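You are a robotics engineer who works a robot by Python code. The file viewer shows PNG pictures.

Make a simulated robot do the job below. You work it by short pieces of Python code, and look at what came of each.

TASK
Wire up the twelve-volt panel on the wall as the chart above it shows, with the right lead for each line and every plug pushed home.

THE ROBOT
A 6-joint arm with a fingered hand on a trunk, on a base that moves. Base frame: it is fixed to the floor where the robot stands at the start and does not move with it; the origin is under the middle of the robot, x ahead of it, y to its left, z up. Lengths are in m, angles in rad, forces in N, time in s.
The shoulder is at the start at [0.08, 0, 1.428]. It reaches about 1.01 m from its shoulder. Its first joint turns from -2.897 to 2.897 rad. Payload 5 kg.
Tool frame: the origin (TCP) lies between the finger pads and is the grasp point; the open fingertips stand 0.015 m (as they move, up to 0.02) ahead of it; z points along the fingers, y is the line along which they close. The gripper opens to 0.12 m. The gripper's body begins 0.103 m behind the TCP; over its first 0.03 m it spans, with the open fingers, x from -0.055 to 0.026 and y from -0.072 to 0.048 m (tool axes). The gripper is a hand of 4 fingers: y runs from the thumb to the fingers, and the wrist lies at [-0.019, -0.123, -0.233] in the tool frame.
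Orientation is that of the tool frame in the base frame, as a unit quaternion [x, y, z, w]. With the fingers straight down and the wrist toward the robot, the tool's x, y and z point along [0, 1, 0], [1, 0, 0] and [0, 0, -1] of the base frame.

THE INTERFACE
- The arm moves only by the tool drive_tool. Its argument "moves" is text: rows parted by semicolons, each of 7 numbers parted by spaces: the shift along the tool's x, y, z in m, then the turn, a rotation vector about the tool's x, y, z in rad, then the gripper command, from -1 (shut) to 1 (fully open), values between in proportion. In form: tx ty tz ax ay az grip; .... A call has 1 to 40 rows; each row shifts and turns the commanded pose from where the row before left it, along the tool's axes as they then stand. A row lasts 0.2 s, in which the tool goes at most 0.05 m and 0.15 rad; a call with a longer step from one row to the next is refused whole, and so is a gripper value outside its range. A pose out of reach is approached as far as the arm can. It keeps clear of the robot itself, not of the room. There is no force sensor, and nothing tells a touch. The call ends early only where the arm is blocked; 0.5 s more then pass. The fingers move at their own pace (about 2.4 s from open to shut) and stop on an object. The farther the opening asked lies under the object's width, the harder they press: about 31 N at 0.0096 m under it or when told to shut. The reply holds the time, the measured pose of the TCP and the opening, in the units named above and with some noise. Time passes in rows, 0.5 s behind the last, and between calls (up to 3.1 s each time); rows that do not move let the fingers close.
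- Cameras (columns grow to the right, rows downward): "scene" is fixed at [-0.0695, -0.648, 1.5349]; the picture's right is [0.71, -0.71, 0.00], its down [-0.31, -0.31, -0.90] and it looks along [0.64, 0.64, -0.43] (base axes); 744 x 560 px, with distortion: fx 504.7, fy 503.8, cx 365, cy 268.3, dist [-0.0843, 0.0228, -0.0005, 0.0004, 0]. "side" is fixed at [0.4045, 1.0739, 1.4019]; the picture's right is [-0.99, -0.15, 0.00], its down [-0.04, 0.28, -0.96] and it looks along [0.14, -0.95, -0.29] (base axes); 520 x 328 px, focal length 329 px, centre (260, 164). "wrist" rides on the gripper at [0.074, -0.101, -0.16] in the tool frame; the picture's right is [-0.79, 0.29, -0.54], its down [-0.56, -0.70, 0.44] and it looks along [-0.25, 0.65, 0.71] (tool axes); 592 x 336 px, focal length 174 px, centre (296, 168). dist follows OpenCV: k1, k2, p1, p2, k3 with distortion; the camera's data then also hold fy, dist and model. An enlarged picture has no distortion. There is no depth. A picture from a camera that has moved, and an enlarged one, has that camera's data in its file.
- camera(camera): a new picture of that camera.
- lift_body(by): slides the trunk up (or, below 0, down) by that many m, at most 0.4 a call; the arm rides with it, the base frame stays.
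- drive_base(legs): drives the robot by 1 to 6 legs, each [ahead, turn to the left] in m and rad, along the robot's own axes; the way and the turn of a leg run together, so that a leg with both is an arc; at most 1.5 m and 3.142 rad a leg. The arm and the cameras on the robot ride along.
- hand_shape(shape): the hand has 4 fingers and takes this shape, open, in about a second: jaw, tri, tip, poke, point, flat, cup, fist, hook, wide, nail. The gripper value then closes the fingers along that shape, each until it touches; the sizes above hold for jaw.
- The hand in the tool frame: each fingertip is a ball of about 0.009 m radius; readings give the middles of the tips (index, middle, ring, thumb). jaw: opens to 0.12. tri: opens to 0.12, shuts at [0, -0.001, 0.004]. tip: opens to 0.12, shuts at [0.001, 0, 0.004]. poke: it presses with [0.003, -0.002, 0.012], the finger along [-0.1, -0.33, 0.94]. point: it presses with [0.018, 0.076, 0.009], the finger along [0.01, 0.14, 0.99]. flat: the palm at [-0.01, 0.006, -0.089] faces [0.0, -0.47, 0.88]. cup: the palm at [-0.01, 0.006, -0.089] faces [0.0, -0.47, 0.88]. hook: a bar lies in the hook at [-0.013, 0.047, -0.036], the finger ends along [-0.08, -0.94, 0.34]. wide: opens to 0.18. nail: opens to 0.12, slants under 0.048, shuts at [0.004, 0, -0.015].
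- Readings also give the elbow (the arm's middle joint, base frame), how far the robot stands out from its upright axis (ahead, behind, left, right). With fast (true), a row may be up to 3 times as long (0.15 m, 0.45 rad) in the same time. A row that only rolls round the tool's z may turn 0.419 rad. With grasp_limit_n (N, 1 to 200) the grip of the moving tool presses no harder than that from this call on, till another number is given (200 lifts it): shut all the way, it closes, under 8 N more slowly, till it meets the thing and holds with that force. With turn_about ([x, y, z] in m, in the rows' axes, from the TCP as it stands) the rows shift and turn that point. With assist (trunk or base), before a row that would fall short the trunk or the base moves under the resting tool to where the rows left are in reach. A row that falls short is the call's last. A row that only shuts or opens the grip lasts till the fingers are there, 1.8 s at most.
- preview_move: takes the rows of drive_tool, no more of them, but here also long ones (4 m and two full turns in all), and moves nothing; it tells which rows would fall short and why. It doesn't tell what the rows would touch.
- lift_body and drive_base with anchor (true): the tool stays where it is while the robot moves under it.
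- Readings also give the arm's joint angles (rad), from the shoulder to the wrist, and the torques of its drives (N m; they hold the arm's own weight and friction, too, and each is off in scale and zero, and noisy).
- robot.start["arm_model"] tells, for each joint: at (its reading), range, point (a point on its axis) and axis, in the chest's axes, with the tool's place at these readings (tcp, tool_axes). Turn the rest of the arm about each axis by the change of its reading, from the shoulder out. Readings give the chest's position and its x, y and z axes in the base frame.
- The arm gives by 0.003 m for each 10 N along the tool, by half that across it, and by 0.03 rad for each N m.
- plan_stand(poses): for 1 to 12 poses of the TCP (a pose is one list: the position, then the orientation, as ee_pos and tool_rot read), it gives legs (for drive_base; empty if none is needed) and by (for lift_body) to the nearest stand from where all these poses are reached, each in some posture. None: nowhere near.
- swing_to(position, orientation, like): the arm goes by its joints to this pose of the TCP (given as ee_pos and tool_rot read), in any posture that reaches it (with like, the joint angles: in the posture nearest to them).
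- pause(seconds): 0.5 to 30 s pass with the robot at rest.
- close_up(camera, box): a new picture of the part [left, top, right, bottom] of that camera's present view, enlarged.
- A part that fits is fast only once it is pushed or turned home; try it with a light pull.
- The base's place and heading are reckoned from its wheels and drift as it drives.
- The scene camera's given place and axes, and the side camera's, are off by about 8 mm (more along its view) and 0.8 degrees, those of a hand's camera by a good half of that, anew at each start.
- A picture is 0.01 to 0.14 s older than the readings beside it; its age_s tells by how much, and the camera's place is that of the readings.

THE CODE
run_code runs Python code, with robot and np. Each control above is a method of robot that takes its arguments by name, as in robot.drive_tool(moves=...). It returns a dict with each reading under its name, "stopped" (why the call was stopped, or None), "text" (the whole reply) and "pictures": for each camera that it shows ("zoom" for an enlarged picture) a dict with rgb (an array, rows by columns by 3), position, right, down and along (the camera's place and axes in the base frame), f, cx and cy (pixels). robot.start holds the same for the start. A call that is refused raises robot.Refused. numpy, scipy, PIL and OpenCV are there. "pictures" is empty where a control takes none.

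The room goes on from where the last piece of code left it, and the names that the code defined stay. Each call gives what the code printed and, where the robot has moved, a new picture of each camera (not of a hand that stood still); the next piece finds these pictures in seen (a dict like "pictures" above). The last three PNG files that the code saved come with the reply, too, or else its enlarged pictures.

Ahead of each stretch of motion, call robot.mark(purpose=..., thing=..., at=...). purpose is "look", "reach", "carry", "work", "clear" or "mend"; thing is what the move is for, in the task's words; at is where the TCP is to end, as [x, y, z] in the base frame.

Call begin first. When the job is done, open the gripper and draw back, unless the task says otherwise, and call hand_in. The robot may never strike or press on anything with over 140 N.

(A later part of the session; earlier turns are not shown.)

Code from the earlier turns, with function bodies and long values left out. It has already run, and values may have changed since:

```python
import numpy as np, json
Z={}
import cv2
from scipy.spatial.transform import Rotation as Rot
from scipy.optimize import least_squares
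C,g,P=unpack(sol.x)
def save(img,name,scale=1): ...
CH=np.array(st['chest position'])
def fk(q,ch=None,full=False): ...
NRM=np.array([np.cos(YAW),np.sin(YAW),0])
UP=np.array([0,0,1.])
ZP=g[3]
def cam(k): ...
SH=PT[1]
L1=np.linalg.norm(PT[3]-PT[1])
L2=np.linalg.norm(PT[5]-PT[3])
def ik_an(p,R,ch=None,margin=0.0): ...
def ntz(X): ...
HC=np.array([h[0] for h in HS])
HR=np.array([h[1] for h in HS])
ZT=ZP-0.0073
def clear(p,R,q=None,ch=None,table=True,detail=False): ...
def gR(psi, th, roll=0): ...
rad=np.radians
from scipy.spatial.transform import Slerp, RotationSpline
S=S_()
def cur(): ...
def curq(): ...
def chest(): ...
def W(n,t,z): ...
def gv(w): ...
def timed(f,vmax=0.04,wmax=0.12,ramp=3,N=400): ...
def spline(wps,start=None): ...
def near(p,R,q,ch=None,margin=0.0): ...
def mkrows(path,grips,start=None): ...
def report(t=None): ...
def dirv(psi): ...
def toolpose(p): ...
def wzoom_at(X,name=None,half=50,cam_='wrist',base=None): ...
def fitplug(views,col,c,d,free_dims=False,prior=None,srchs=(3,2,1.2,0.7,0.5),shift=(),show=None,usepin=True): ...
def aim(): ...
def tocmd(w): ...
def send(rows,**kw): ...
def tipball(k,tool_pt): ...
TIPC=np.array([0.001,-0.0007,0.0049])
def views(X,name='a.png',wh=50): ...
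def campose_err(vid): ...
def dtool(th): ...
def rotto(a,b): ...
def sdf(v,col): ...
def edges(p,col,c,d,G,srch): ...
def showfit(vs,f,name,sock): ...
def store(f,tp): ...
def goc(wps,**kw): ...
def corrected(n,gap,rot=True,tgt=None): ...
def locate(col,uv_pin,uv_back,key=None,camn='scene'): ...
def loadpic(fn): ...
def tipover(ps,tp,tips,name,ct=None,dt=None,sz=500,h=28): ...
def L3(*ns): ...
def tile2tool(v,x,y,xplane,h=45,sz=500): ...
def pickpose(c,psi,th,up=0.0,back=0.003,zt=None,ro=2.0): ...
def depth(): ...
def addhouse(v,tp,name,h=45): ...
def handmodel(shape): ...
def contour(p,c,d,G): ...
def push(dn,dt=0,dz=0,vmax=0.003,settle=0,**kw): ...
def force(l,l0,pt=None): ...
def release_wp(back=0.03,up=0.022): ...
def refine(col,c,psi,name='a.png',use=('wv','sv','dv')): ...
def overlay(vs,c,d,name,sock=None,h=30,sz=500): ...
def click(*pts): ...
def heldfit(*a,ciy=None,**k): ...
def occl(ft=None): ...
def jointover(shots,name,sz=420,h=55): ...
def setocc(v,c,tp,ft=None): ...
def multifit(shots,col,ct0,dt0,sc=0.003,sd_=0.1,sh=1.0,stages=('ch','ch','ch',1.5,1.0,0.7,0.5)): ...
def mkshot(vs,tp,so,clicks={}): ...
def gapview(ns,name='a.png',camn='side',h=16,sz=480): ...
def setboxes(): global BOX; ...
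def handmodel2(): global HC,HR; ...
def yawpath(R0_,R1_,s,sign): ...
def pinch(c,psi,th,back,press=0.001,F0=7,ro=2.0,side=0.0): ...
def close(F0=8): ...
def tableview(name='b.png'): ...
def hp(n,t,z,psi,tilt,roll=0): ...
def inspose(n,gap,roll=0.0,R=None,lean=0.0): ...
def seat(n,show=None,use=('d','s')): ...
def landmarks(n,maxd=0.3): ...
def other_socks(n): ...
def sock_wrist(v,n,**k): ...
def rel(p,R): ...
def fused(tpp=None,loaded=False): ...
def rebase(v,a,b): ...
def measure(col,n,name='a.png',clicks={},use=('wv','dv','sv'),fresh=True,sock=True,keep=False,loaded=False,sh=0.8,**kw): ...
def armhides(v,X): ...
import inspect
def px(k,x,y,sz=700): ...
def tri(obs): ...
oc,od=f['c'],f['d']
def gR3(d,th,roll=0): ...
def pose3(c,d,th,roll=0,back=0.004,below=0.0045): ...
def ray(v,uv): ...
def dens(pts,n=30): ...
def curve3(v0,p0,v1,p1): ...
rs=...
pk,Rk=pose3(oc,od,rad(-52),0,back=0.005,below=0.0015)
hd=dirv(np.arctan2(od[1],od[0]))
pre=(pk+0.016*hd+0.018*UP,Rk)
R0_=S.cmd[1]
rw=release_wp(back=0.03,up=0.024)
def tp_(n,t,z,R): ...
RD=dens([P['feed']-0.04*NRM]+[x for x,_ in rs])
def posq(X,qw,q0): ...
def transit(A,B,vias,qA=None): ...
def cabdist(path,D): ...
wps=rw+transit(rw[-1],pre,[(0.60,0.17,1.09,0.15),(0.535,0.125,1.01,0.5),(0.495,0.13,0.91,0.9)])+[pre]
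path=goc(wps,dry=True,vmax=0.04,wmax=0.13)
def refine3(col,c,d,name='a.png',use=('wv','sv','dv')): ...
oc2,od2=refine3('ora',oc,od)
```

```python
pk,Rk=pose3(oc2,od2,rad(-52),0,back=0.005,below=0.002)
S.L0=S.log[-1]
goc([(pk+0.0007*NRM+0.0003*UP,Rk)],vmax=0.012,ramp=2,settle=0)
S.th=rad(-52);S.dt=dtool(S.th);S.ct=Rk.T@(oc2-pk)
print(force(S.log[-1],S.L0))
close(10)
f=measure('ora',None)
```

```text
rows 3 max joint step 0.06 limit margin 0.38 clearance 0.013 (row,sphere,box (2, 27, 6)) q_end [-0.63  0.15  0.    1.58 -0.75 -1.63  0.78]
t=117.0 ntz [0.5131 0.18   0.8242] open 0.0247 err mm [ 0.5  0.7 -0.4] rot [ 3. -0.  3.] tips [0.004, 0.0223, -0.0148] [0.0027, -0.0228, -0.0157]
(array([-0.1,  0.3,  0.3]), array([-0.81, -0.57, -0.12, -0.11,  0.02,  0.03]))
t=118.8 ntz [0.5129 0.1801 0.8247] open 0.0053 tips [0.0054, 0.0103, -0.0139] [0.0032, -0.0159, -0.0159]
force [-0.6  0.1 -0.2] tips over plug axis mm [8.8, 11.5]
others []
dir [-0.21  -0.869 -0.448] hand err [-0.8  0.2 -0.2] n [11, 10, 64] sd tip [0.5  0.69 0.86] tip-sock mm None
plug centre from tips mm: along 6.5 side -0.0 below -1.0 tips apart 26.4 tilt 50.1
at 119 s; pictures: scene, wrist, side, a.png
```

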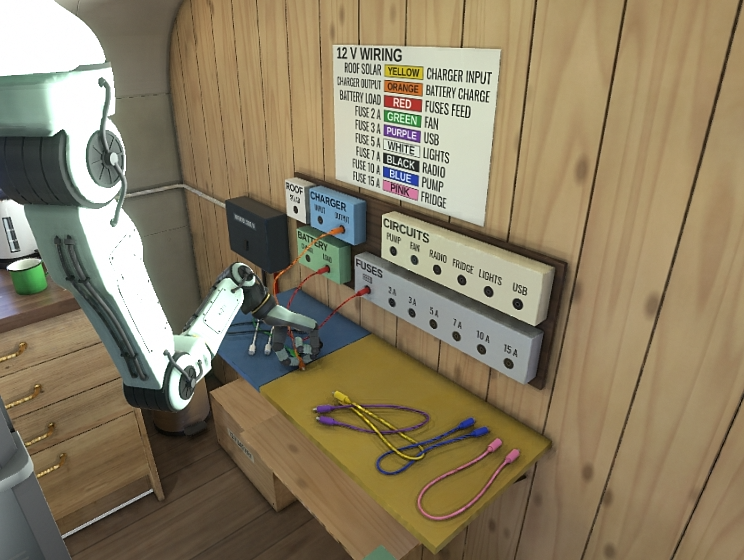

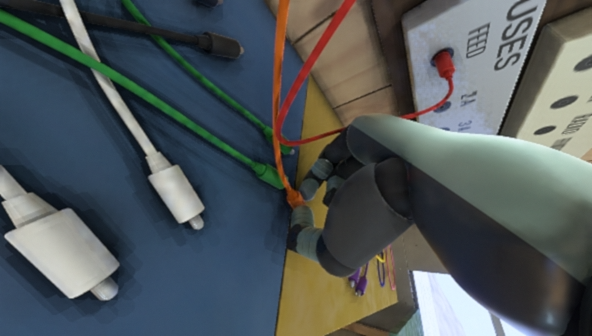

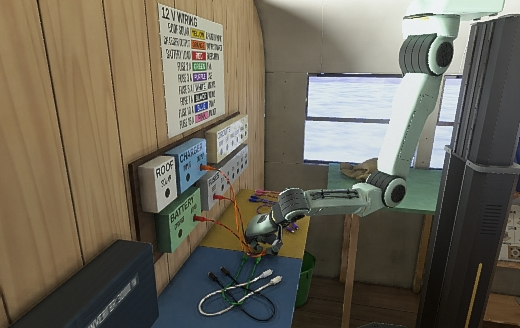

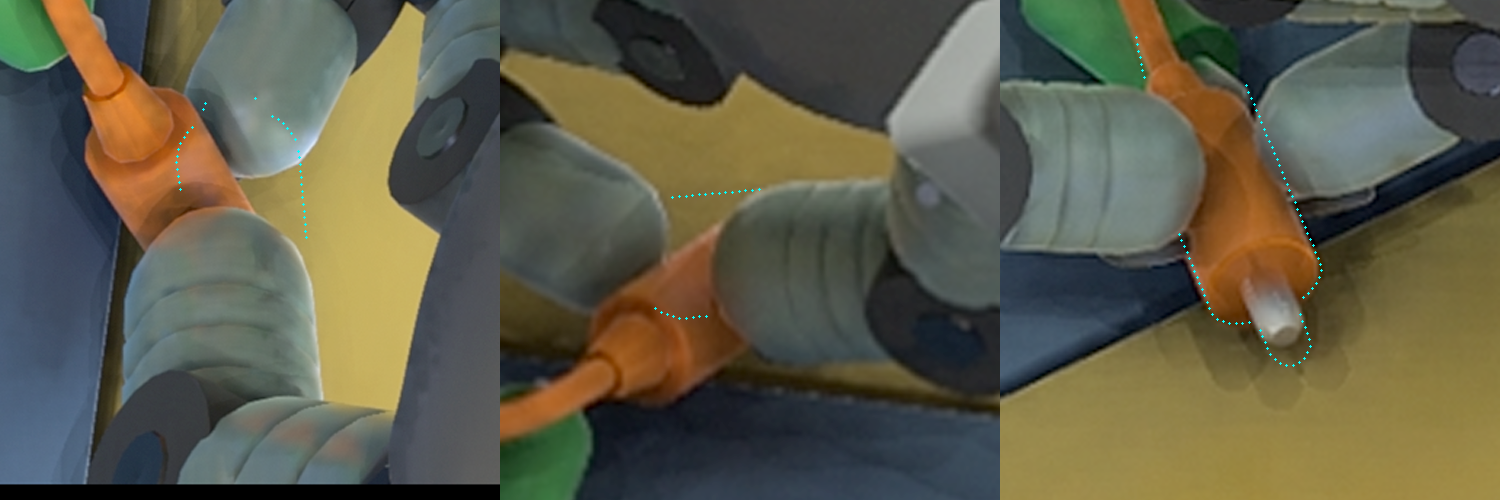

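```python
vv=S.vs
def tl(x,y):
    d=click((x,y));j=list(d)[0];return (vv[j],d[j])
bk=tri([tl(135,118),tl(655,345)]);print('back of body',ntz(bk))
def near_ray(v,uv,c,r):
    a=ray(v,uv);o=v['position']-c;b=a@o;disc=b*b-(o@o-r*r)
    return [v['position']+a*(-b+s*np.sqrt(max(disc,0))) for s in (-1,1)]
for X in near_ray(*tl(1283,328),bk,0.036): print(ntz(X),ntz(X-bk)/0.036)
X=near_ray(*tl(1283,328),bk,0.036)[0];d=(X-bk)/np.linalg.norm(X-bk);p,R=cur()
S.pri=(R.T@(bk+0.014*d-p),R.T@d)
f=measure('ora',None,fresh=False);print(ntz(f['c']),f['c'][2]-ZP)
```

```text
back of body [0.5134 0.2127 0.8386]
[0.5182 0.1852 0.8105] [ 0.1313 -0.7654 -0.7799]
[0.5182 0.1852 0.8105] [ 0.1313 -0.7654 -0.7799]
others []
dir [ 0.098 -0.684 -0.723] hand err [ 1.1 -0.8  1.4] n [17, 17, 63] sd tip [0.2  0.29 0.29] tip-sock mm None
plug centre from tips mm: along -0.1 side -2.4 below 11.4 tips apart 26.4 tilt 72.7
[0.5147 0.1979 0.83  ] 0.0035174432202316197
at 119 s; pictures: a.png
```

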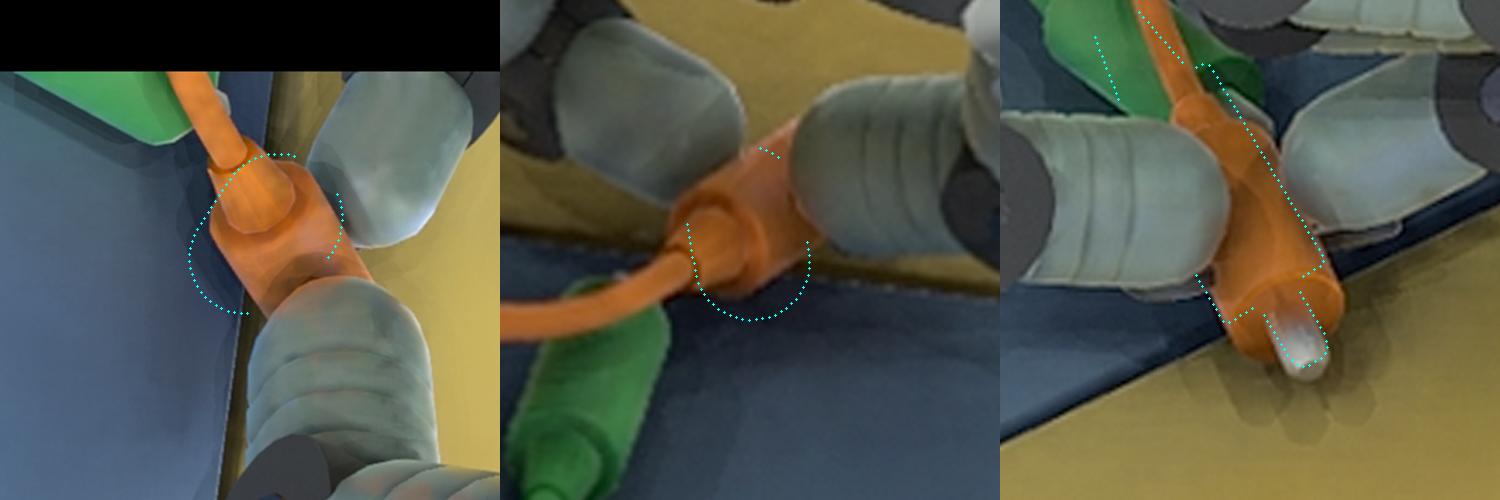

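```python
vv=S.vs
bk=tri([tl(1218,140),tl(716,246)]);print('back of body',ntz(bk))
X=near_ray(*tl(1304,355),bk,0.0355)[0];d=(X-bk)/np.linalg.norm(X-bk);print(ntz(X),ntz(d))
S.pri=(R.T@(bk+0.014*d-p),R.T@d)
f=measure('ora',None,fresh=False,clicks=click((1304,355)));print(ntz(f['c']),f['c'][2]-ZP)
```

```text
back of body [0.5182 0.2037 0.832 ]
[0.5081 0.1704 0.8248] [-0.2856 -0.9361 -0.2054]
others []
dir [-0.302 -0.943 -0.137] hand err [1.  0.1 0.4] n [34, 48, 53] sd tip [0.25 0.22 0.28] tip-sock mm None
plug centre from tips mm: along 2.8 side -0.6 below 7.8 tips apart 26.4 tilt 31.3
[0.5134 0.1887 0.8289] 0.002342723178489492
at 119 s; pictures: a.png
```

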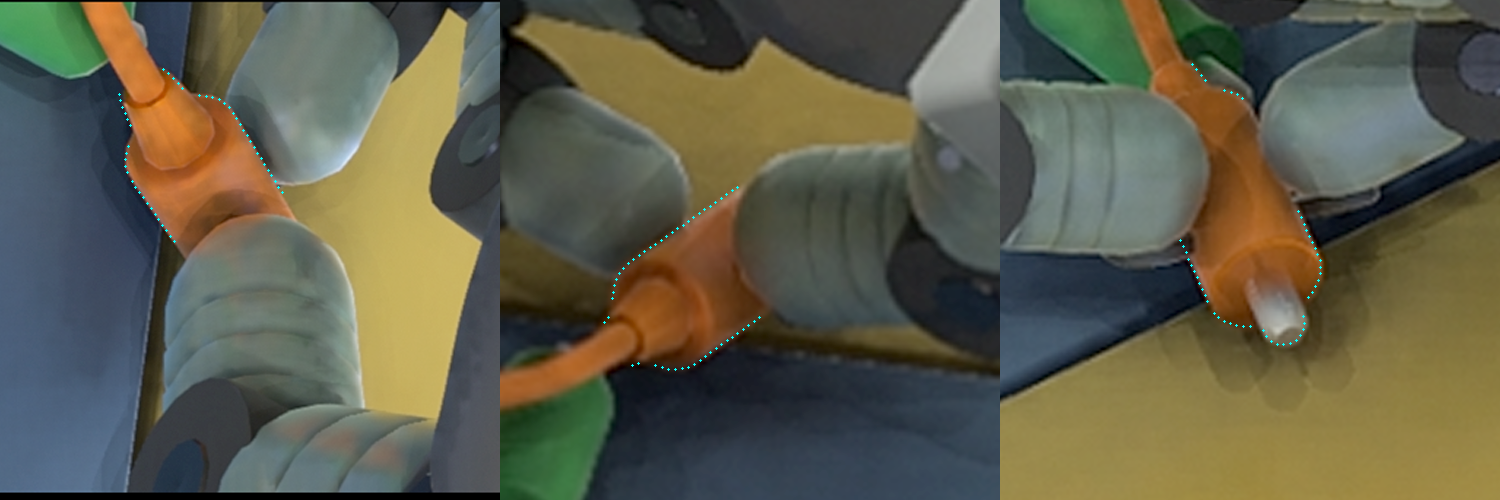

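```python
psi=np.arctan2(f['d'][1],f['d'][0]);p,R=S.cmd
NC=TIPC+np.array([0,0,0.0088])
X0=p+R@NC;Rn=gR(np.arctan2(od2[1],od2[0]),rad(-54),0)
X1=X0.copy();X1[2]=ZP-0.0012
print(ntz(X0),ntz(X1),np.degrees(psi))
sl=Slerp([0,1],Rot.from_matrix([R,Rn]))
wps=[(X0+(X1-X0)*min(1,s*2.5)-sl(s).as_matrix()@NC,sl(s).as_matrix()) for s in (0.2,0.4,0.6,0.8,1)]
path=goc(wps,dry=True,vmax=0.01,wmax=0.1,ramp=2)
robot.mark(purpose='mend',thing='orange lead, set the second plug at the right angle in the pinch',at=[float(x) for x in wps[-1][0]])
goc(wps,vmax=0.01,wmax=0.1,ramp=2,settle=0,force=True,grasp_limit_n=6)
p,R=cur();S.dt=R.T@dirv(psi);c=f['c'].copy();c[2]=ZP;S.ct=R.T@(c-p)
f=measure('ora',None);print(ntz(f['c']),f['c'][2]-ZP)
```

```text
[0.5142 0.1851 0.8292] [0.5142 0.1851 0.8253] -111.59651674095642
rows 7 max joint step 0.11 limit margin 0.21 clearance 0.004 (row,sphere,box (6, 27, 6)) q_end [-0.73  0.41  0.    1.   -1.02 -1.8   0.73]
rows 7 max joint step 0.11 limit margin 0.21 clearance 0.004 (row,sphere,box (6, 27, 6)) q_end [-0.73  0.41  0.    1.   -1.02 -1.8   0.73]
t=120.7 ntz [0.5136 0.1786 0.8269] open 0.0042 err mm [1.6 0.8 2.5] rot [ 4. -3. -5.] tips [0.0054, 0.0103, -0.0139] [0.0009, -0.0162, -0.0159]
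others []
dir [-0.269 -0.963  0.005] hand err [-0.5  0.2 -0.1] n [30, 63] sd tip [0.46 0.61 0.56] tip-sock mm None
plug centre from tips mm: along 4.6 side -0.3 below 5.2 tips apart 27.0 tilt 53.6
[0.5126 0.1888 0.827 ] 0.0004520392768349035
at 121 s; pictures: scene, wrist, side, a.png
```

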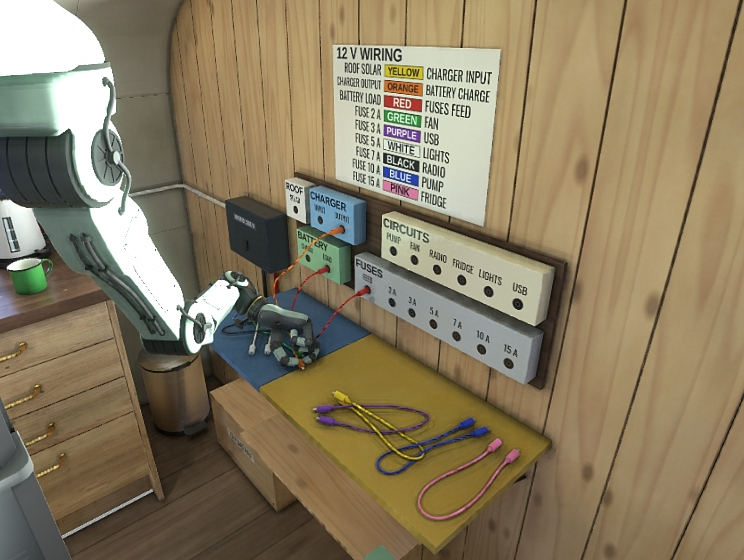

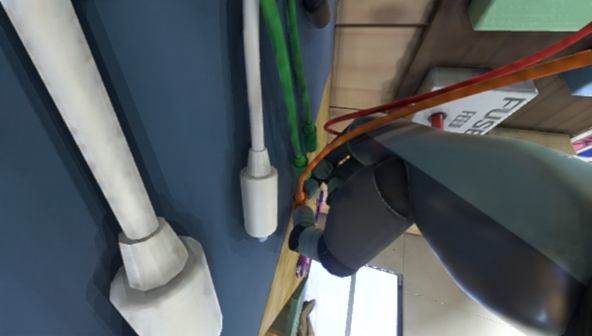

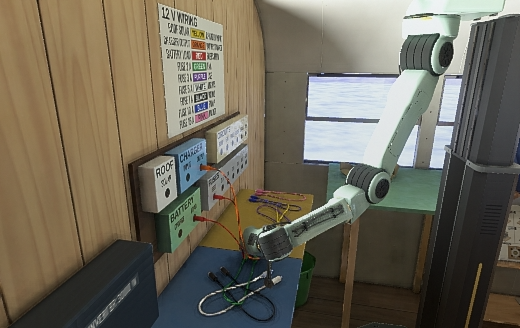

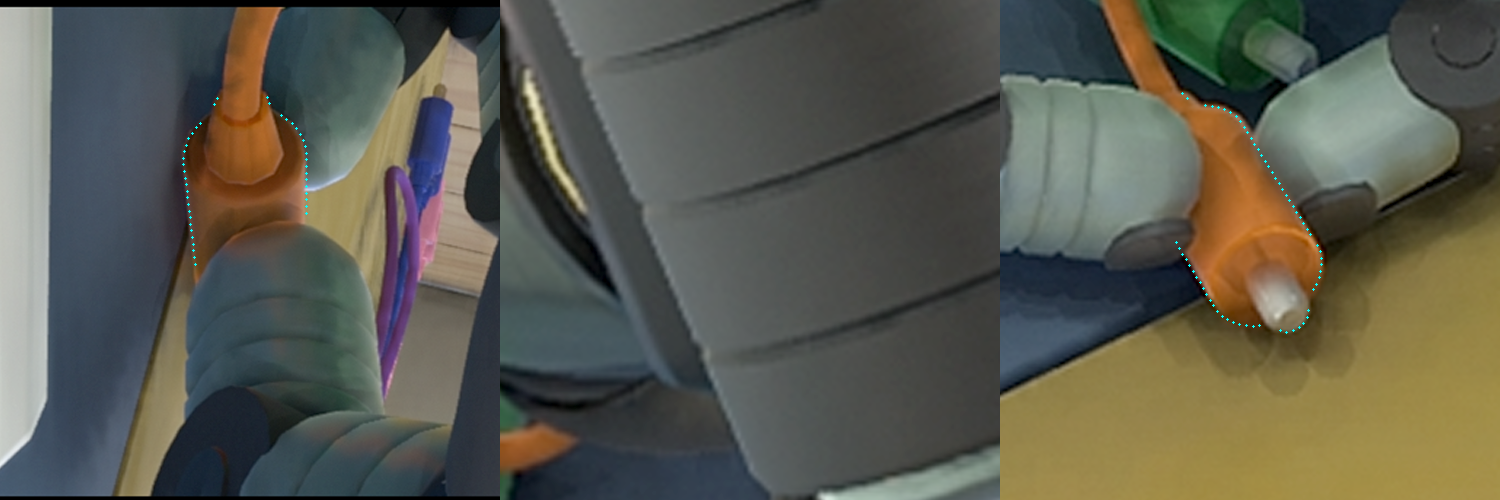

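```python
tgt=inspose('charge',0.03,roll=0)
p,R=S.cmd
up1=(p+W(-0.012,0,0.02),R)
print(near(*tgt,curq()),clear(*tgt,detail=True),clear(*inspose('charge',-0.0097),detail=True))
vias=[(0.465,0.19,0.92,0.08),(0.455,0.21,1.03,0.3),(0.465,0.29,1.10,0.65),(0.53,0.385,1.06,0.92)]
wps=[up1]+transit(up1,tgt,vias)+[tgt]
path=goc(wps,dry=True,vmax=0.035,wmax=0.12)
print([ (ntz(p+R@S.ct).round(2).tolist(),ntz(R@S.dt).round(2).tolist()) for p,R in path[::3]])
```

```text
[-0.5555  0.276   0.      1.6788  0.1105 -0.8827 -1.269 ] (np.float64(0.04419258076049723), (np.int64(22), np.int64(13))) (np.float64(0.005908736249680144), (np.int64(30), np.int64(2)))
rows 25 max joint step 0.24 limit margin 0.11 clearance 0.014 (row,sphere,box (0, 27, 6)) q_end [-0.56  0.28  0.    1.68  0.11 -0.88 -1.27]
[([0.51, 0.19, 0.84], [-0.27, -0.96, 0.01]), ([0.47, 0.19, 0.89], [-0.12, -0.97, -0.22]), ([0.46, 0.19, 0.96], [0.15, -0.91, -0.38]), ([0.45, 0.21, 1.03], [0.46, -0.77, -0.44]), ([0.46, 0.24, 1.07], [0.73, -0.61, -0.31]), ([0.47, 0.28, 1.09], [0.92, -0.37, -0.16]), ([0.51, 0.36, 1.07], [0.99, -0.12, -0.0]), ([0.58, 0.39, 1.02], [1.0, -0.0, 0.03]), ([0.64, 0.4, 0.98], [1.0, -0.0, 0.0])]
at 121 s; pictures: none, as the robot has not moved
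```

```python
robot.mark(purpose='carry',thing='orange lead, second plug to the battery charge socket',at=[float(x) for x in tgt[0]])
path=goc(wps,dry=True,vmax=0.035,wmax=0.12)
k=21
send(mkrows(path[:k],-1,S.cmd),grasp_limit_n=14);report()
S.rest=path[k:]
f=measure('ora',None)
```

```text
rows 25 max joint step 0.24 limit margin 0.11 clearance 0.014 (row,sphere,box (0, 27, 6)) q_end [-0.56  0.28  0.    1.68  0.11 -0.88 -1.27]
t=125.3 ntz [0.5651 0.3924 1.0435] open 0.0 tips [0.0064, 0.0039, -0.0151] [0.0021, -0.0093, -0.0163]
others []
dir [ 0.999 -0.002  0.047] hand err [0. 0. 0.] n [] sd tip [3.11 3.01 3.9 ] tip-sock mm None
plug centre from tips mm: along 5.9 side -0.6 below 4.8 tips apart 13.9 tilt 53.6
at 126 s; pictures: scene, wrist, side, a.png
```

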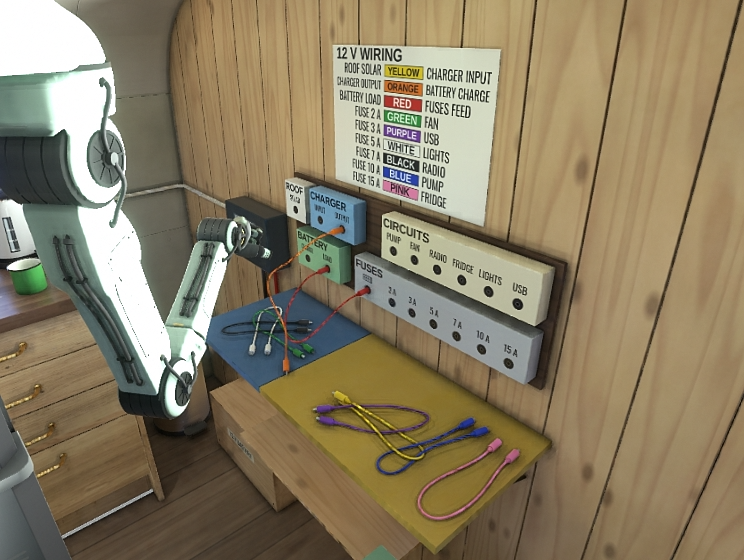

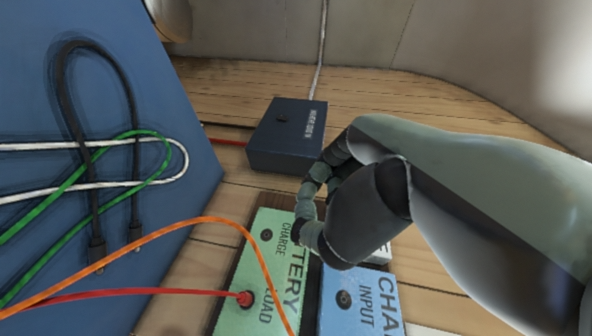

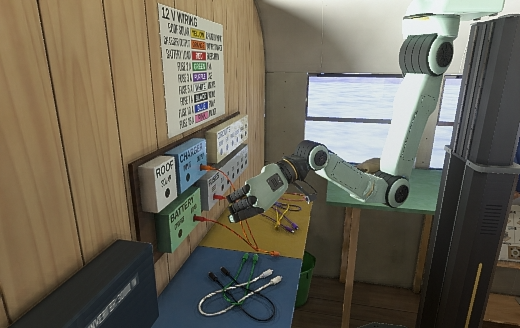

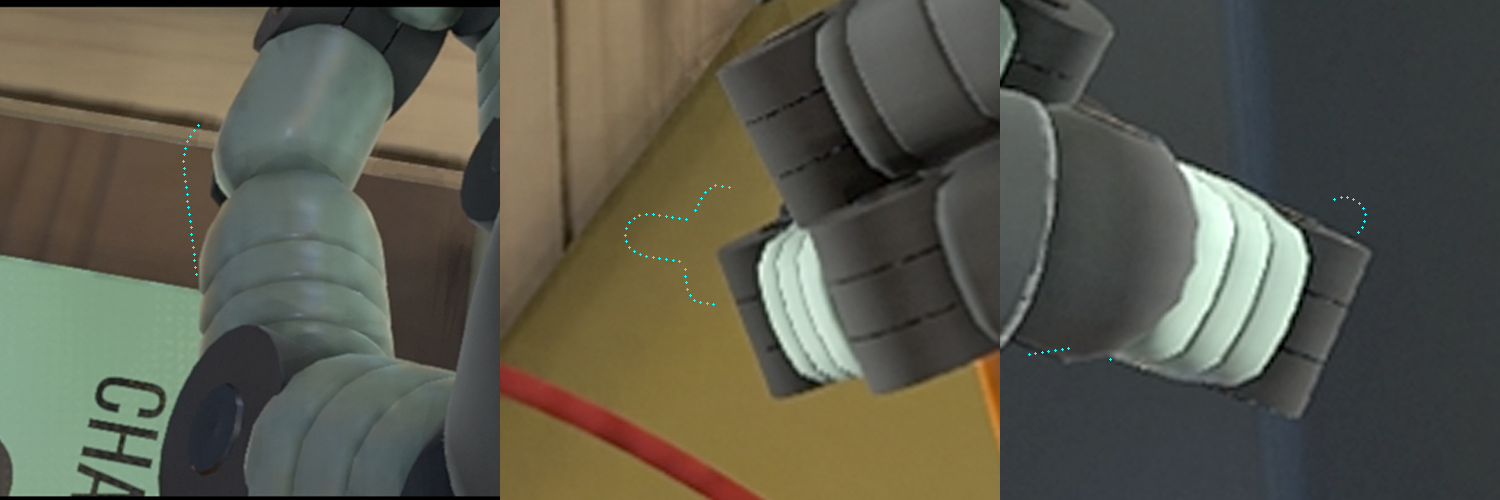

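```python
c0=W(0.49,0.2,0.835)
wzoom_at(c0,'dv',half=43,cam_='side');wzoom_at(c0,'sv',half=62,cam_='scene')
save(np.hstack([cv2.resize(Z['sv']['rgb'],(700,700)),cv2.resize(Z['dv']['rgb'],(700,700))]),'b.png')
print(L1,L2,SH,CH,chest())
```

```text
0.40899415643747283 0.34213545563124564 [ 0.0799 -0.0003  0.0001] [ 0.0008 -0.0001  1.4292] [0.0004 0.0004 1.4279]
at 129 s; pictures: b.png
```

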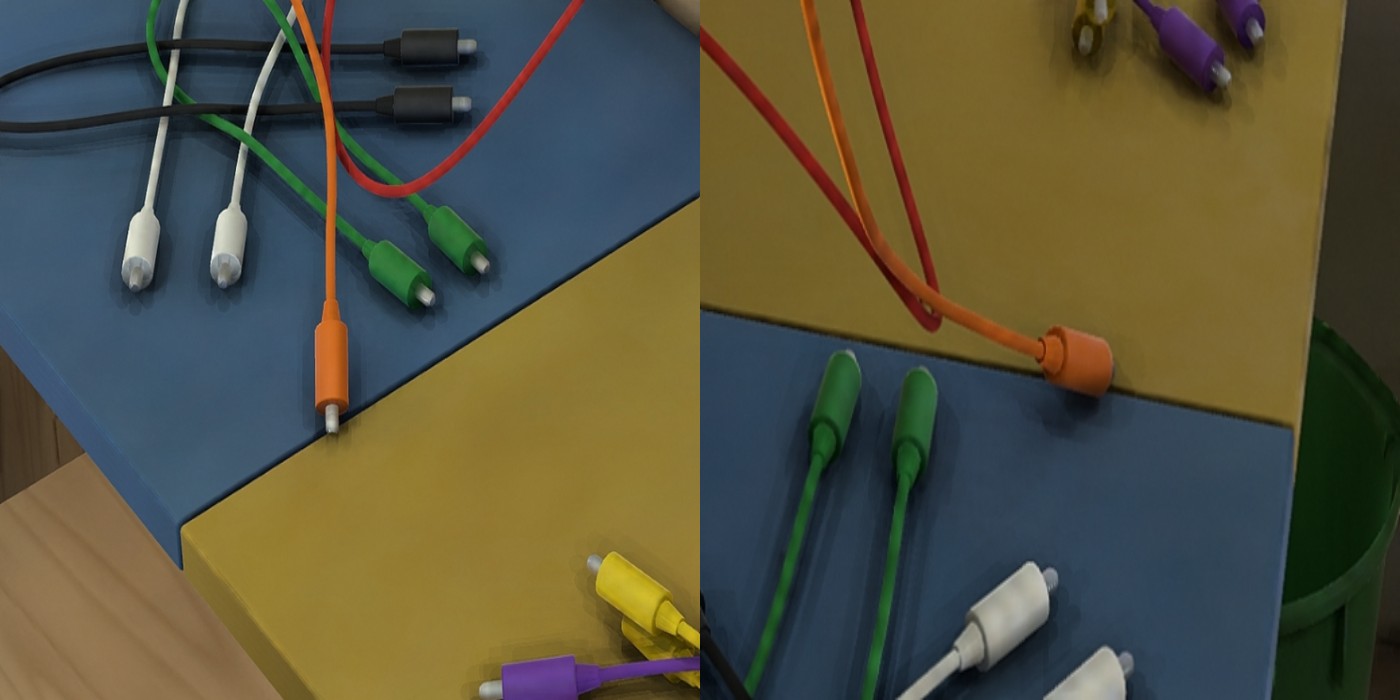

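```python
def fit3(col,back_s,back_d,pin_s,name='a.png',sz=700):
    vs=[cam('sv'),cam('dv')]
    back=tri([(vs[0],px('sv',*back_s,sz)),(vs[1],px('dv',back_d[0]-sz,back_d[1],sz))])
    X=min(near_ray(vs[0],px('sv',*pin_s,sz),back,0.0355),key=lambda X:abs(X[2]-ZP));d=(X-back)/np.linalg.norm(X-back)
    f=fitplug(vs,col,back+0.014*d,d,prior=lambda c2,d2:[*((d2-d)/0.3)],srchs=(3,2,1.5,1,0.6,0.5),show=name)
    print(ntz(f['c']),'heading',np.degrees(np.arctan2(f['d'][1],f['d'][0])).round(1),'pitch',np.degrees(np.arcsin(f['d'][2])).round(1),f['n'])
    return f['c'],f['d']
oc,od=fit3('ora',(331,325),(1062,352),(332,425))
for dz in (0,0.05,0.1):
  for th in (25,35):
    s=''
    for ro in (-15,0,15,30):
        p,R=pose3(oc,od,rad(th),rad(ro),below=0.007)
        ch=chest()+dz*UP;sol=[q for q in ik_an(p,R,ch) if q[5]<0]
        s+=f' | ro {ro}: '+(' '.join(str(q[[3,4,5,6]].round(2))+f' {clear(p,R,q,ch):.3f}' for q in sol) or '-')
    print(dz,th,s)
```

```text
[0.4784 0.1984 0.8326] heading -128.1 pitch -29.4 [114, 82]
0 25  | ro -15: - | ro 0: - | ro 15: [ 1.56  0.43 -1.92 -2.01] 0.010 | ro 30: [ 1.7   0.23 -1.79 -1.86] 0.003
0 35  | ro -15: - | ro 0: - | ro 15: [ 1.42  0.37 -1.99 -1.91] 0.010 | ro 30: [ 1.58  0.19 -1.89 -1.75] 0.004
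0.05 25  | ro -15: [ 0.76  0.62 -1.94 -2.45] -0.010 | ro 0: [ 1.17  0.55 -1.9  -2.24] 0.017 | ro 15: [ 1.42  0.41 -1.79 -2.07] 0.010 | ro 30: [ 1.57  0.22 -1.65 -1.89] 0.003
0.05 35  | ro -15: [ 0.48  0.51 -1.89 -2.41] -0.023 | ro 0: [ 1.    0.47 -1.93 -2.15] 0.017 | ro 15: [ 1.27  0.35 -1.85 -1.96] 0.010 | ro 30: [ 1.44  0.18 -1.75 -1.78] 0.004
0.1 25  | ro -15: - | ro 0: [ 0.95  0.52 -1.75 -2.33] 0.017 | ro 15: [ 1.25  0.4  -1.65 -2.13] 0.010 | ro 30: [ 1.42  0.22 -1.51 -1.93] 0.003
0.1 35  | ro -15: - | ro 0: [ 0.74  0.44 -1.75 -2.24] 0.017 | ro 15: [ 1.09  0.34 -1.7  -2.02] 0.010 | ro 30: [ 1.28  0.18 -1.6  -1.81] 0.004
at 129 s; pictures: a.png
```

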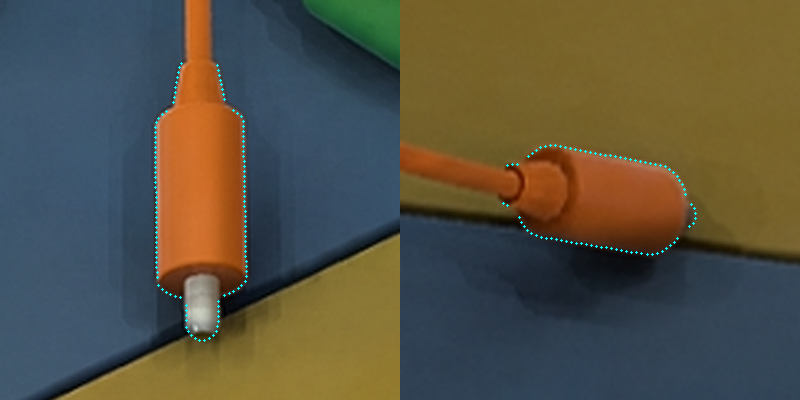

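```python
S.th=rad(28);S.dt=dtool(S.th);S.ct=TIPC+np.array([0,0,0.0092])+0.001*S.dt
for ro in (-15,0,15,30,45):
    T=inspose('charge',-0.0097,roll=rad(ro));sol=[q for q in ik_an(*T,chest()) if q[5]<0]
    print(ro,[(q.round(2),clear(*T,q,chest(),detail=True)) for q in sol])
vs=[cam('sv'),cam('dv')]
os_=curve3(vs[0],[px('sv',*p) for p in [(298,5),(318,60),(331,130),(333,200),(331,290)]],vs[1],[px('dv',x-700,y) for x,y in [(810,0),(830,110),(860,210),(885,255),(940,305),(1035,350)]])
for X,e in os_: print('ora',ntz(X),round(e*1000,1))
OD=dens([P['cout']-0.05*NRM,W(0.57,0.27,1.06),W(0.54,0.3,0.98)]+[x for x,_ in os_])
for ro in (12,18):
    pk,Rk=pose3(oc,od,rad(28),rad(ro),back=0.005,below=0.0078)
    q=near(pk,Rk,curq());print(ro,q.round(2),clear(pk,Rk,q,chest(),detail=True),cabdist([(pk,Rk)],OD),cabdist([(pk,Rk)],RD))
```

```text
-15 []
0 [(array([-0.76,  0.99,  0.  ,  0.51, -0.76, -1.71,  2.54]), (np.float64(0.01214982640422386), (np.int64(27), np.int64(2))))]
15 [(array([-0.71,  0.8 ,  0.  ,  0.97, -0.59, -1.74,  2.46]), (np.float64(0.01214982640422386), (np.int64(27), np.int64(2))))]
30 [(array([-0.64,  0.68,  0.  ,  1.22, -0.38, -1.7 ,  2.46]), (np.float64(0.012149826404223971), (np.int64(27), np.int64(2))))]
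45 [(array([-0.57,  0.58,  0.  ,  1.39, -0.16, -1.61,  2.49]), (np.float64(0.009357561599635507), (np.int64(24), np.int64(13))))]
ora [0.5281 0.2926 0.9081] 0.3
ora [0.5265 0.2754 0.8946] 0.0
ora [0.52   0.2572 0.8779] 0.3
ora [0.5087 0.2397 0.8637] 0.2
ora [0.4924 0.2184 0.8462] 0.1
12 [-0.25  0.29  0.    1.48  0.44 -1.97 -2.  ] (np.float64(0.012975046139622923), (np.int64(27), np.int64(6))) [0.004] [0.013]
18 [-0.28  0.25  0.    1.56  0.37 -1.92 -1.95] (np.float64(0.010188966084495663), (np.int64(27), np.int64(6))) [0.004] [0.015]
at 129 s; pictures: none, as the robot has not moved
```

```python
pk,Rk=pose3(oc,od,rad(28),rad(19),back=0.005,below=0.0078)
pre=pose3(oc+0.016*UP+0.008*dirv(rad(-128)),od,rad(28),rad(22),back=0.005,below=0.0078)
wps=transit(S.cmd,pre,[(0.47,0.36,1.03,0.3),(0.44,0.26,0.97,0.65),(0.455,0.195,0.90,0.93)])+[pre]
path=goc(wps,dry=True,vmax=0.04,wmax=0.13);print(cabdist(path,OD),cabdist(path,RD))
```

```text
rows 13 max joint step 0.15 limit margin 0.06 clearance 0.024 (row,sphere,box (12, 27, 6)) q_end [-0.3   0.22  0.    1.66  0.33 -1.94 -1.9 ]
[0.061, 0.067, 0.077, 0.082, 0.086, 0.095, 0.092, 0.088, 0.083, 0.066, 0.048, 0.032, 0.022] [0.203, 0.199, 0.192, 0.181, 0.162, 0.143, 0.124, 0.105, 0.086, 0.067, 0.041, 0.025, 0.017]
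at 129 s; pictures: none, as the robot has not moved
```

```python
robot.mark(purpose='mend',thing='orange lead, pick the second plug up again',at=[float(x) for x in pk])
goc(wps,grip=gv(0.024),vmax=0.04,wmax=0.13)
oc2,od2=refine3('ora',oc,od)
```

```text
rows 13 max joint step 0.15 limit margin 0.06 clearance 0.024 (row,sphere,box (12, 27, 6)) q_end [-0.3   0.22  0.    1.66  0.33 -1.94 -1.9 ]
t=132.5 ntz [0.4768 0.1946 0.8426] open 0.024 err mm [-1.8  0.7 -0.3] rot [5. 4. 2.] tips [0.004, 0.0216, -0.0148] [0.0036, -0.0215, -0.0174]
moved [ 0.1 -0.   0.1] heading -128.3 pitch -30.7 n [65, 85, 29] wrist offs [ 0.3 -0.1]
at 132 s; pictures: scene, wrist, side, a.png
```

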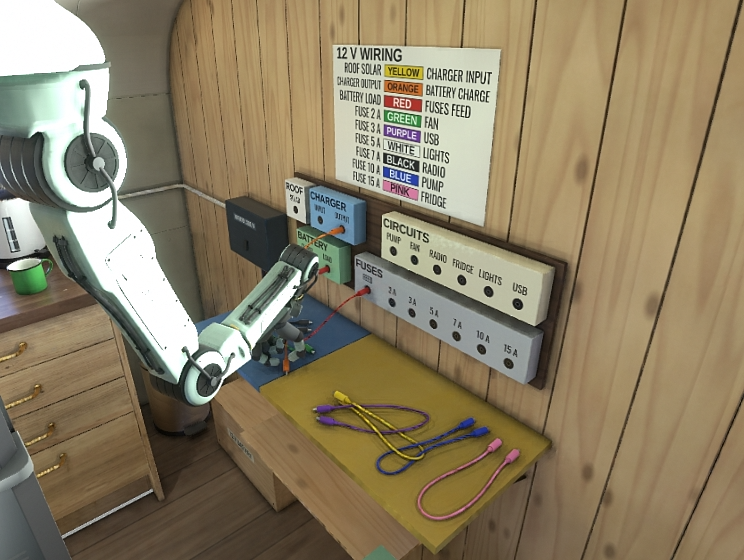

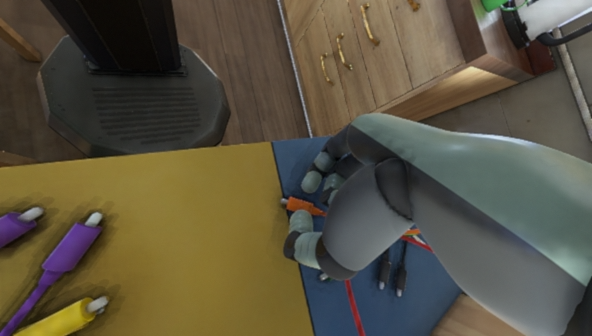

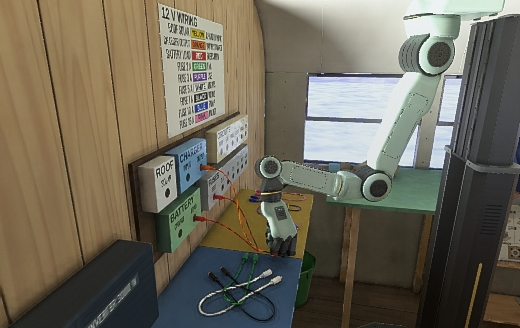

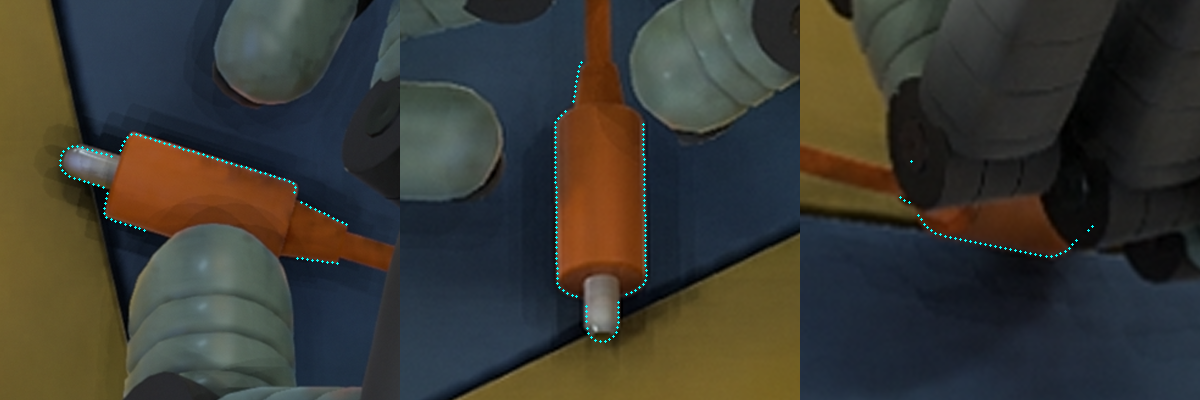

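```python
pk,Rk=pose3(oc2,od2,rad(29),rad(19),back=0.0045,below=0.0075)
S.L0=S.log[-1]
goc([(pk+0.0008*NRM,Rk)],vmax=0.012,ramp=2,settle=0)
S.th=rad(29);S.dt=dtool(S.th);S.ct=Rk.T@(oc2-pk)
print(force(S.log[-1],S.L0))
close(10)
f=measure('ora',None)
```

```text
rows 3 max joint step 0.05 limit margin 0.07 clearance 0.009 (row,sphere,box (2, 27, 6)) q_end [-0.28  0.24  0.    1.57  0.37 -1.91 -1.93]
t=133.4 ntz [0.4828 0.2005 0.8258] open 0.024 err mm [-0.7  0.1 -0.6] rot [ 4.  3. -3.] tips [0.004, 0.0216, -0.0148] [0.0036, -0.0215, -0.0174]
(array([-0.2, -0.2,  2.1]), array([-0.77,  0.21, -0.03, -0.12,  0.08,  0.12]))
t=135.1 ntz [0.4826 0.2006 0.8261] open 0.0059 tips [0.0051, 0.0112, -0.014] [0.0026, -0.0167, -0.0166]
force [-0.2 -0.1  1.4] tips over plug axis mm [9.7, 20.0]
others []
dir [-0.561 -0.681 -0.471] hand err [-0.3 -0.1 -0.3] n [82, 85] sd tip [0.49 0.85 0.82] tip-sock mm None
plug centre from tips mm: along 3.4 side -0.6 below 9.7 tips apart 28.1 tilt 25.0
at 135 s; pictures: scene, wrist, side, a.png
```

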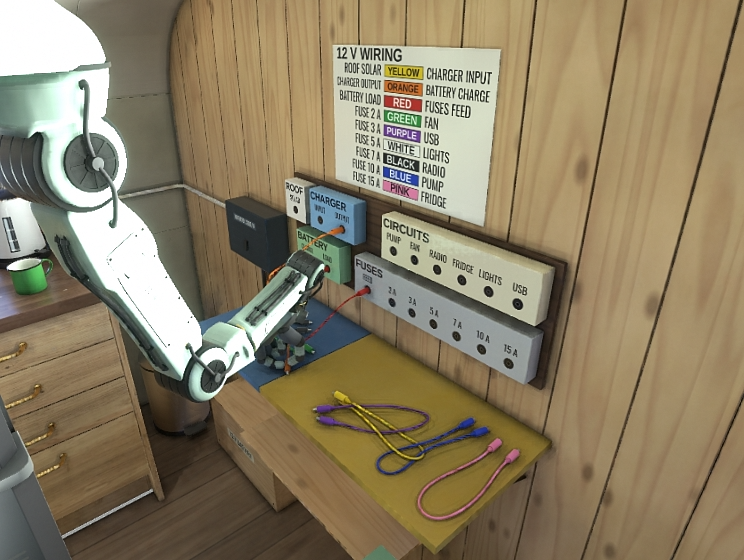

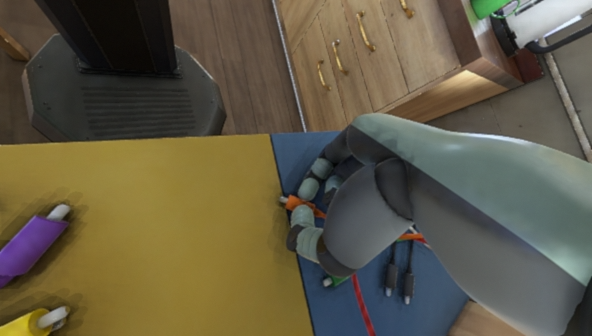

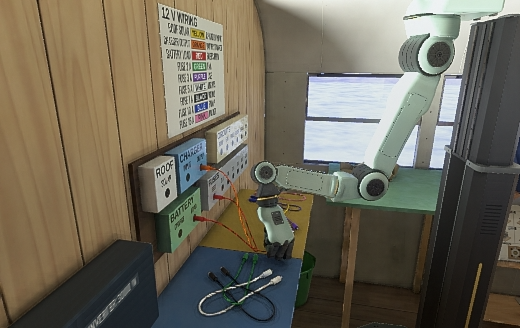

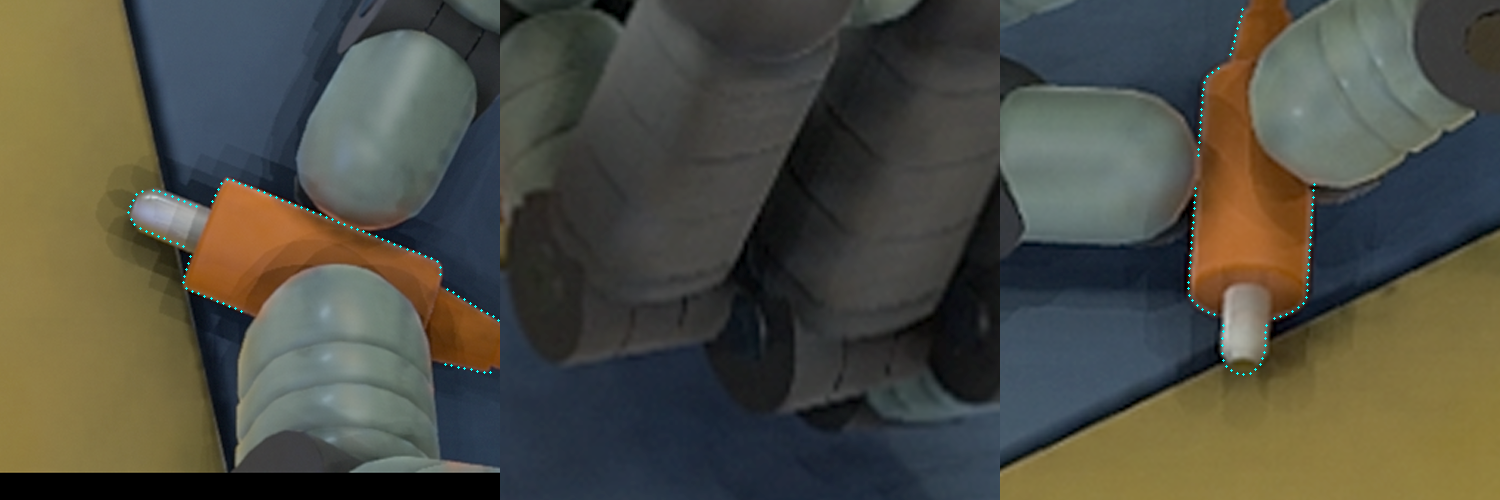

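```python
print(ntz(f['c']),ntz(f['c']-oc2)*1000,'front edge over table',(f['c'][2]+0.014*f['d'][2]-0.007*np.sqrt(1-f['d'][2]**2)-ZT)*1000)
send(['0 0 0 0 0 0 -1'],grasp_limit_n=14);report()
f=measure('ora',None);print(ntz(f['c']),ntz(f['c']-oc2)*1000,'front edge over table',(f['c'][2]+0.014*f['d'][2]-0.007*np.sqrt(1-f['d'][2]**2)-ZT)*1000)
for l in S.log:
    ft=np.array(l['fingertips']);a=np.linalg.norm(ft[0]-ft[3])*1000
    if l['opening']<0.012: print(l['time'],l['opening'],round(a,1),end=' | ')
```

```text
[0.4815 0.1971 0.832 ] [ 3.0064 -1.3642 -0.7066] front edge over table -0.24768211895120906
t=135.8 ntz [0.4826 0.2007 0.8261] open 0.0051 tips [0.0051, 0.0112, -0.014] [0.002, -0.0168, -0.016]
others []
dir [-0.516 -0.72  -0.463] hand err [-0.2 -0.1 -0.2] n [79, 87] sd tip [0.48 0.83 0.8 ] tip-sock mm None
plug centre from tips mm: along 3.6 side -0.5 below 9.8 tips apart 28.2 tilt 25.5
[0.4819 0.1974 0.8317] [ 3.4555 -1.0726 -1.0762] front edge over table -0.5389273110971704
10.7 0.0052 26.3 | 15.3 0.007 29.5 | 16.8 0.0067 28.4 | 20.2 0.0072 27.4 | 21.6 0.0069 27.4 | 23.6 0.0001 14.4 | 25.3 0.0001 14.4 | 34.9 0.0097 28.0 | 37.0 0.0075 27.5 | 37.7 0.0072 26.7 | 40.5 0.0053 26.9 | 41.3 0.0053 26.9 | 42.4 0.0052 26.9 | 43.1 0.0053 26.0 | 43.6 0.0052 26.6 | 44.4 0.0051 26.2 | 45.2 0.0058 25.7 | 46.1 0.0058 26.7 | 56.9 0.0089 27.9 | 58.4 0.0087 27.9 | 59.0 0.0083 27.9 | 61.6 0.0071 27.0 | 62.7 0.0071 27.0 | 64.0 0.007 25.5 | 64.9 0.007 25.5 | 65.7 0.0066 25.5 | 66.5 0.0047 27.1 | 70.3 0.0081 28.2 | 71.6 0.0088 27.5 | 72.5 0.0073 27.4 | 73.4 0.0083 27.1 | 74.1 0.0073 27.2 | 85.7 0.0098 29.0 | 89.0 0.0092 27.8 | 91.9 0.0066 26.7 | 96.3 0.0056 25.2 | 99.0 0.0059 25.2 | 102.0 0.0054 25.2 | 104.4 0.0054 25.2 | 105.5 0.005 25.7 | 107.3 0.0042 26.1 | 108.2 0.0042 25.7 | 109.2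 0.0036 26.8 | 118.8 0.0053 26.4 | 120.7 0.0042 27.0 | 125.3 0.0 13.9 | 135.1 0.0059 28.1 | 135.8 0.0051 28.2 |
at 136 s; pictures: scene, wrist, side, a.png
```

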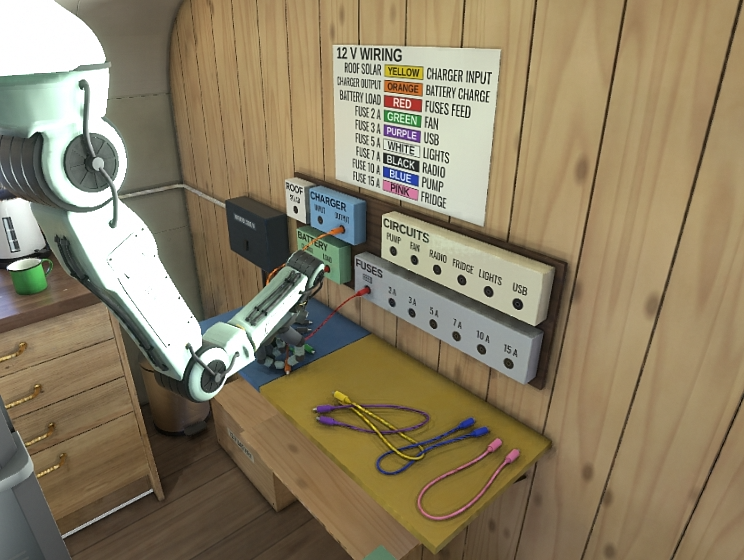

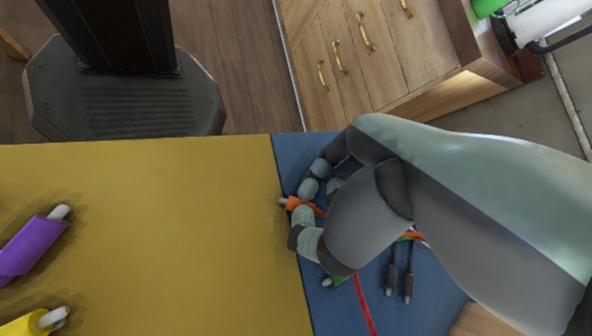

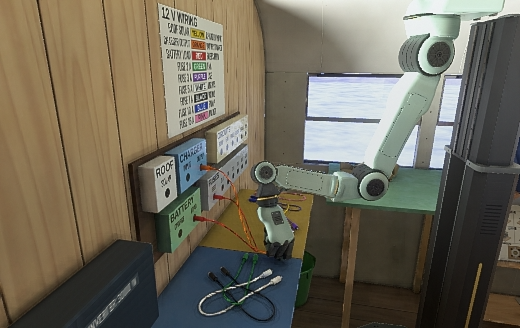

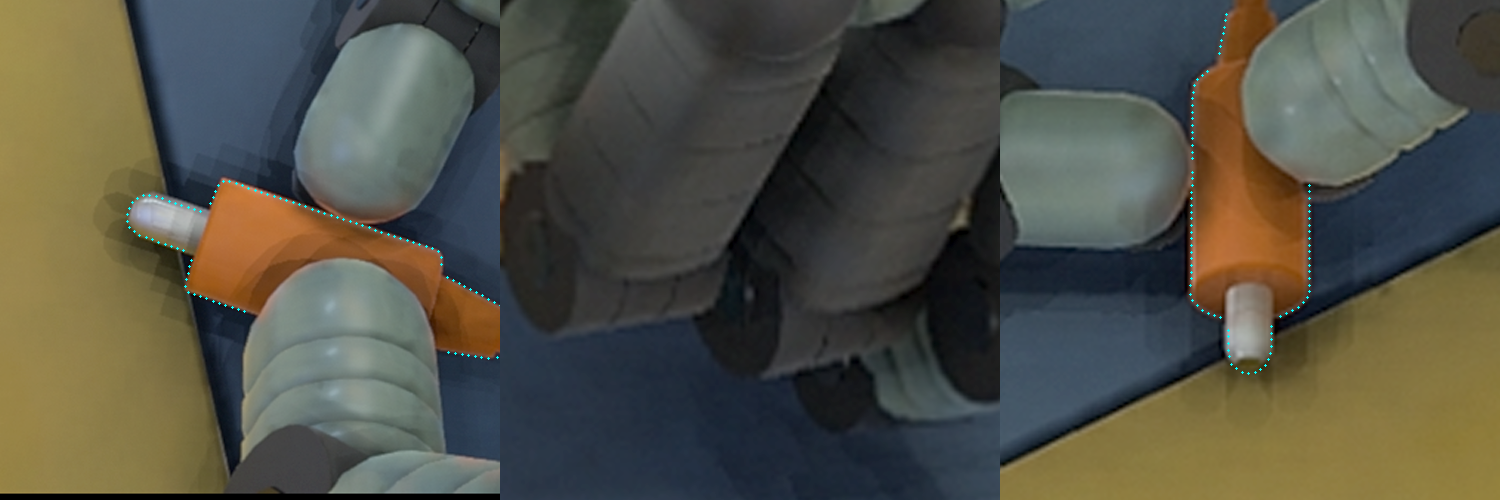

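```python
S.th=rad(25)
tgt=inspose('charge',0.012,roll=rad(25))
p,R=S.cmd
vias=[(0.468,0.21,0.865,0.04),(0.44,0.27,0.92,0.25),(0.46,0.37,0.96,0.55),(0.54,0.41,0.99,0.82),(0.61,0.402,0.993,0.97)]
wps=transit(S.cmd,tgt,vias)+[tgt]
path=goc(wps,dry=True,vmax=0.03,wmax=0.14)
for p,R in path[::3]:
    d=R@S.dt;print(ntz(p+R@S.ct).round(3),np.degrees(np.arctan2(d[1],d[0])).round(),np.degrees(np.arcsin(d[2])).round(),'toolz',ntz(R[:,2]).round(2),'dist to cout',np.linalg.norm(p+R@S.ct-0.025*d-(P['cout']-0.04*NRM)).round(3))
```

```text
rows 33 max joint step 0.16 limit margin 0.10 clearance 0.017 (row,sphere,box (0, 27, 6)) q_end [-0.67  0.69  0.    1.22 -0.43 -1.79  2.43]
[0.48 0.2  0.84] -131.0 -28.0 toolz [ 0.25 -0.17 -0.95] dist to cout 0.309
[0.46  0.222 0.878] -150.0 -27.0 toolz [ 0.2  -0.29 -0.94] dist to cout 0.285
[0.442 0.254 0.906] -172.0 -27.0 toolz [ 0.06 -0.38 -0.92] dist to cout 0.274
[0.442 0.288 0.923] 164.0 -25.0 toolz [-0.11 -0.35 -0.93] dist to cout 0.265
[0.445 0.327 0.936] 140.0 -23.0 toolz [-0.26 -0.23 -0.94] dist to cout 0.263
[0.452 0.361 0.948] 116.0 -20.0 toolz [-0.34 -0.06 -0.94] dist to cout 0.266
[0.465 0.385 0.96 ] 93.0 -16.0 toolz [-0.32  0.15 -0.93] dist to cout 0.265
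[0.495 0.406 0.972] 70.0 -10.0 toolz [-0.21  0.35 -0.91] dist to cout 0.256
[0.531 0.417 0.981] 47.0 -5.0 toolz [-0.03  0.48 -0.87] dist to cout 0.245
[0.572 0.415 0.984] 24.0 -1.0 toolz [ 0.2   0.52 -0.83] dist to cout 0.231
[0.629 0.407 0.985] 2.0 1.0 toolz [ 0.4   0.44 -0.8 ] dist to cout 0.213
at 136 s; pictures: none, as the robot has not moved
```

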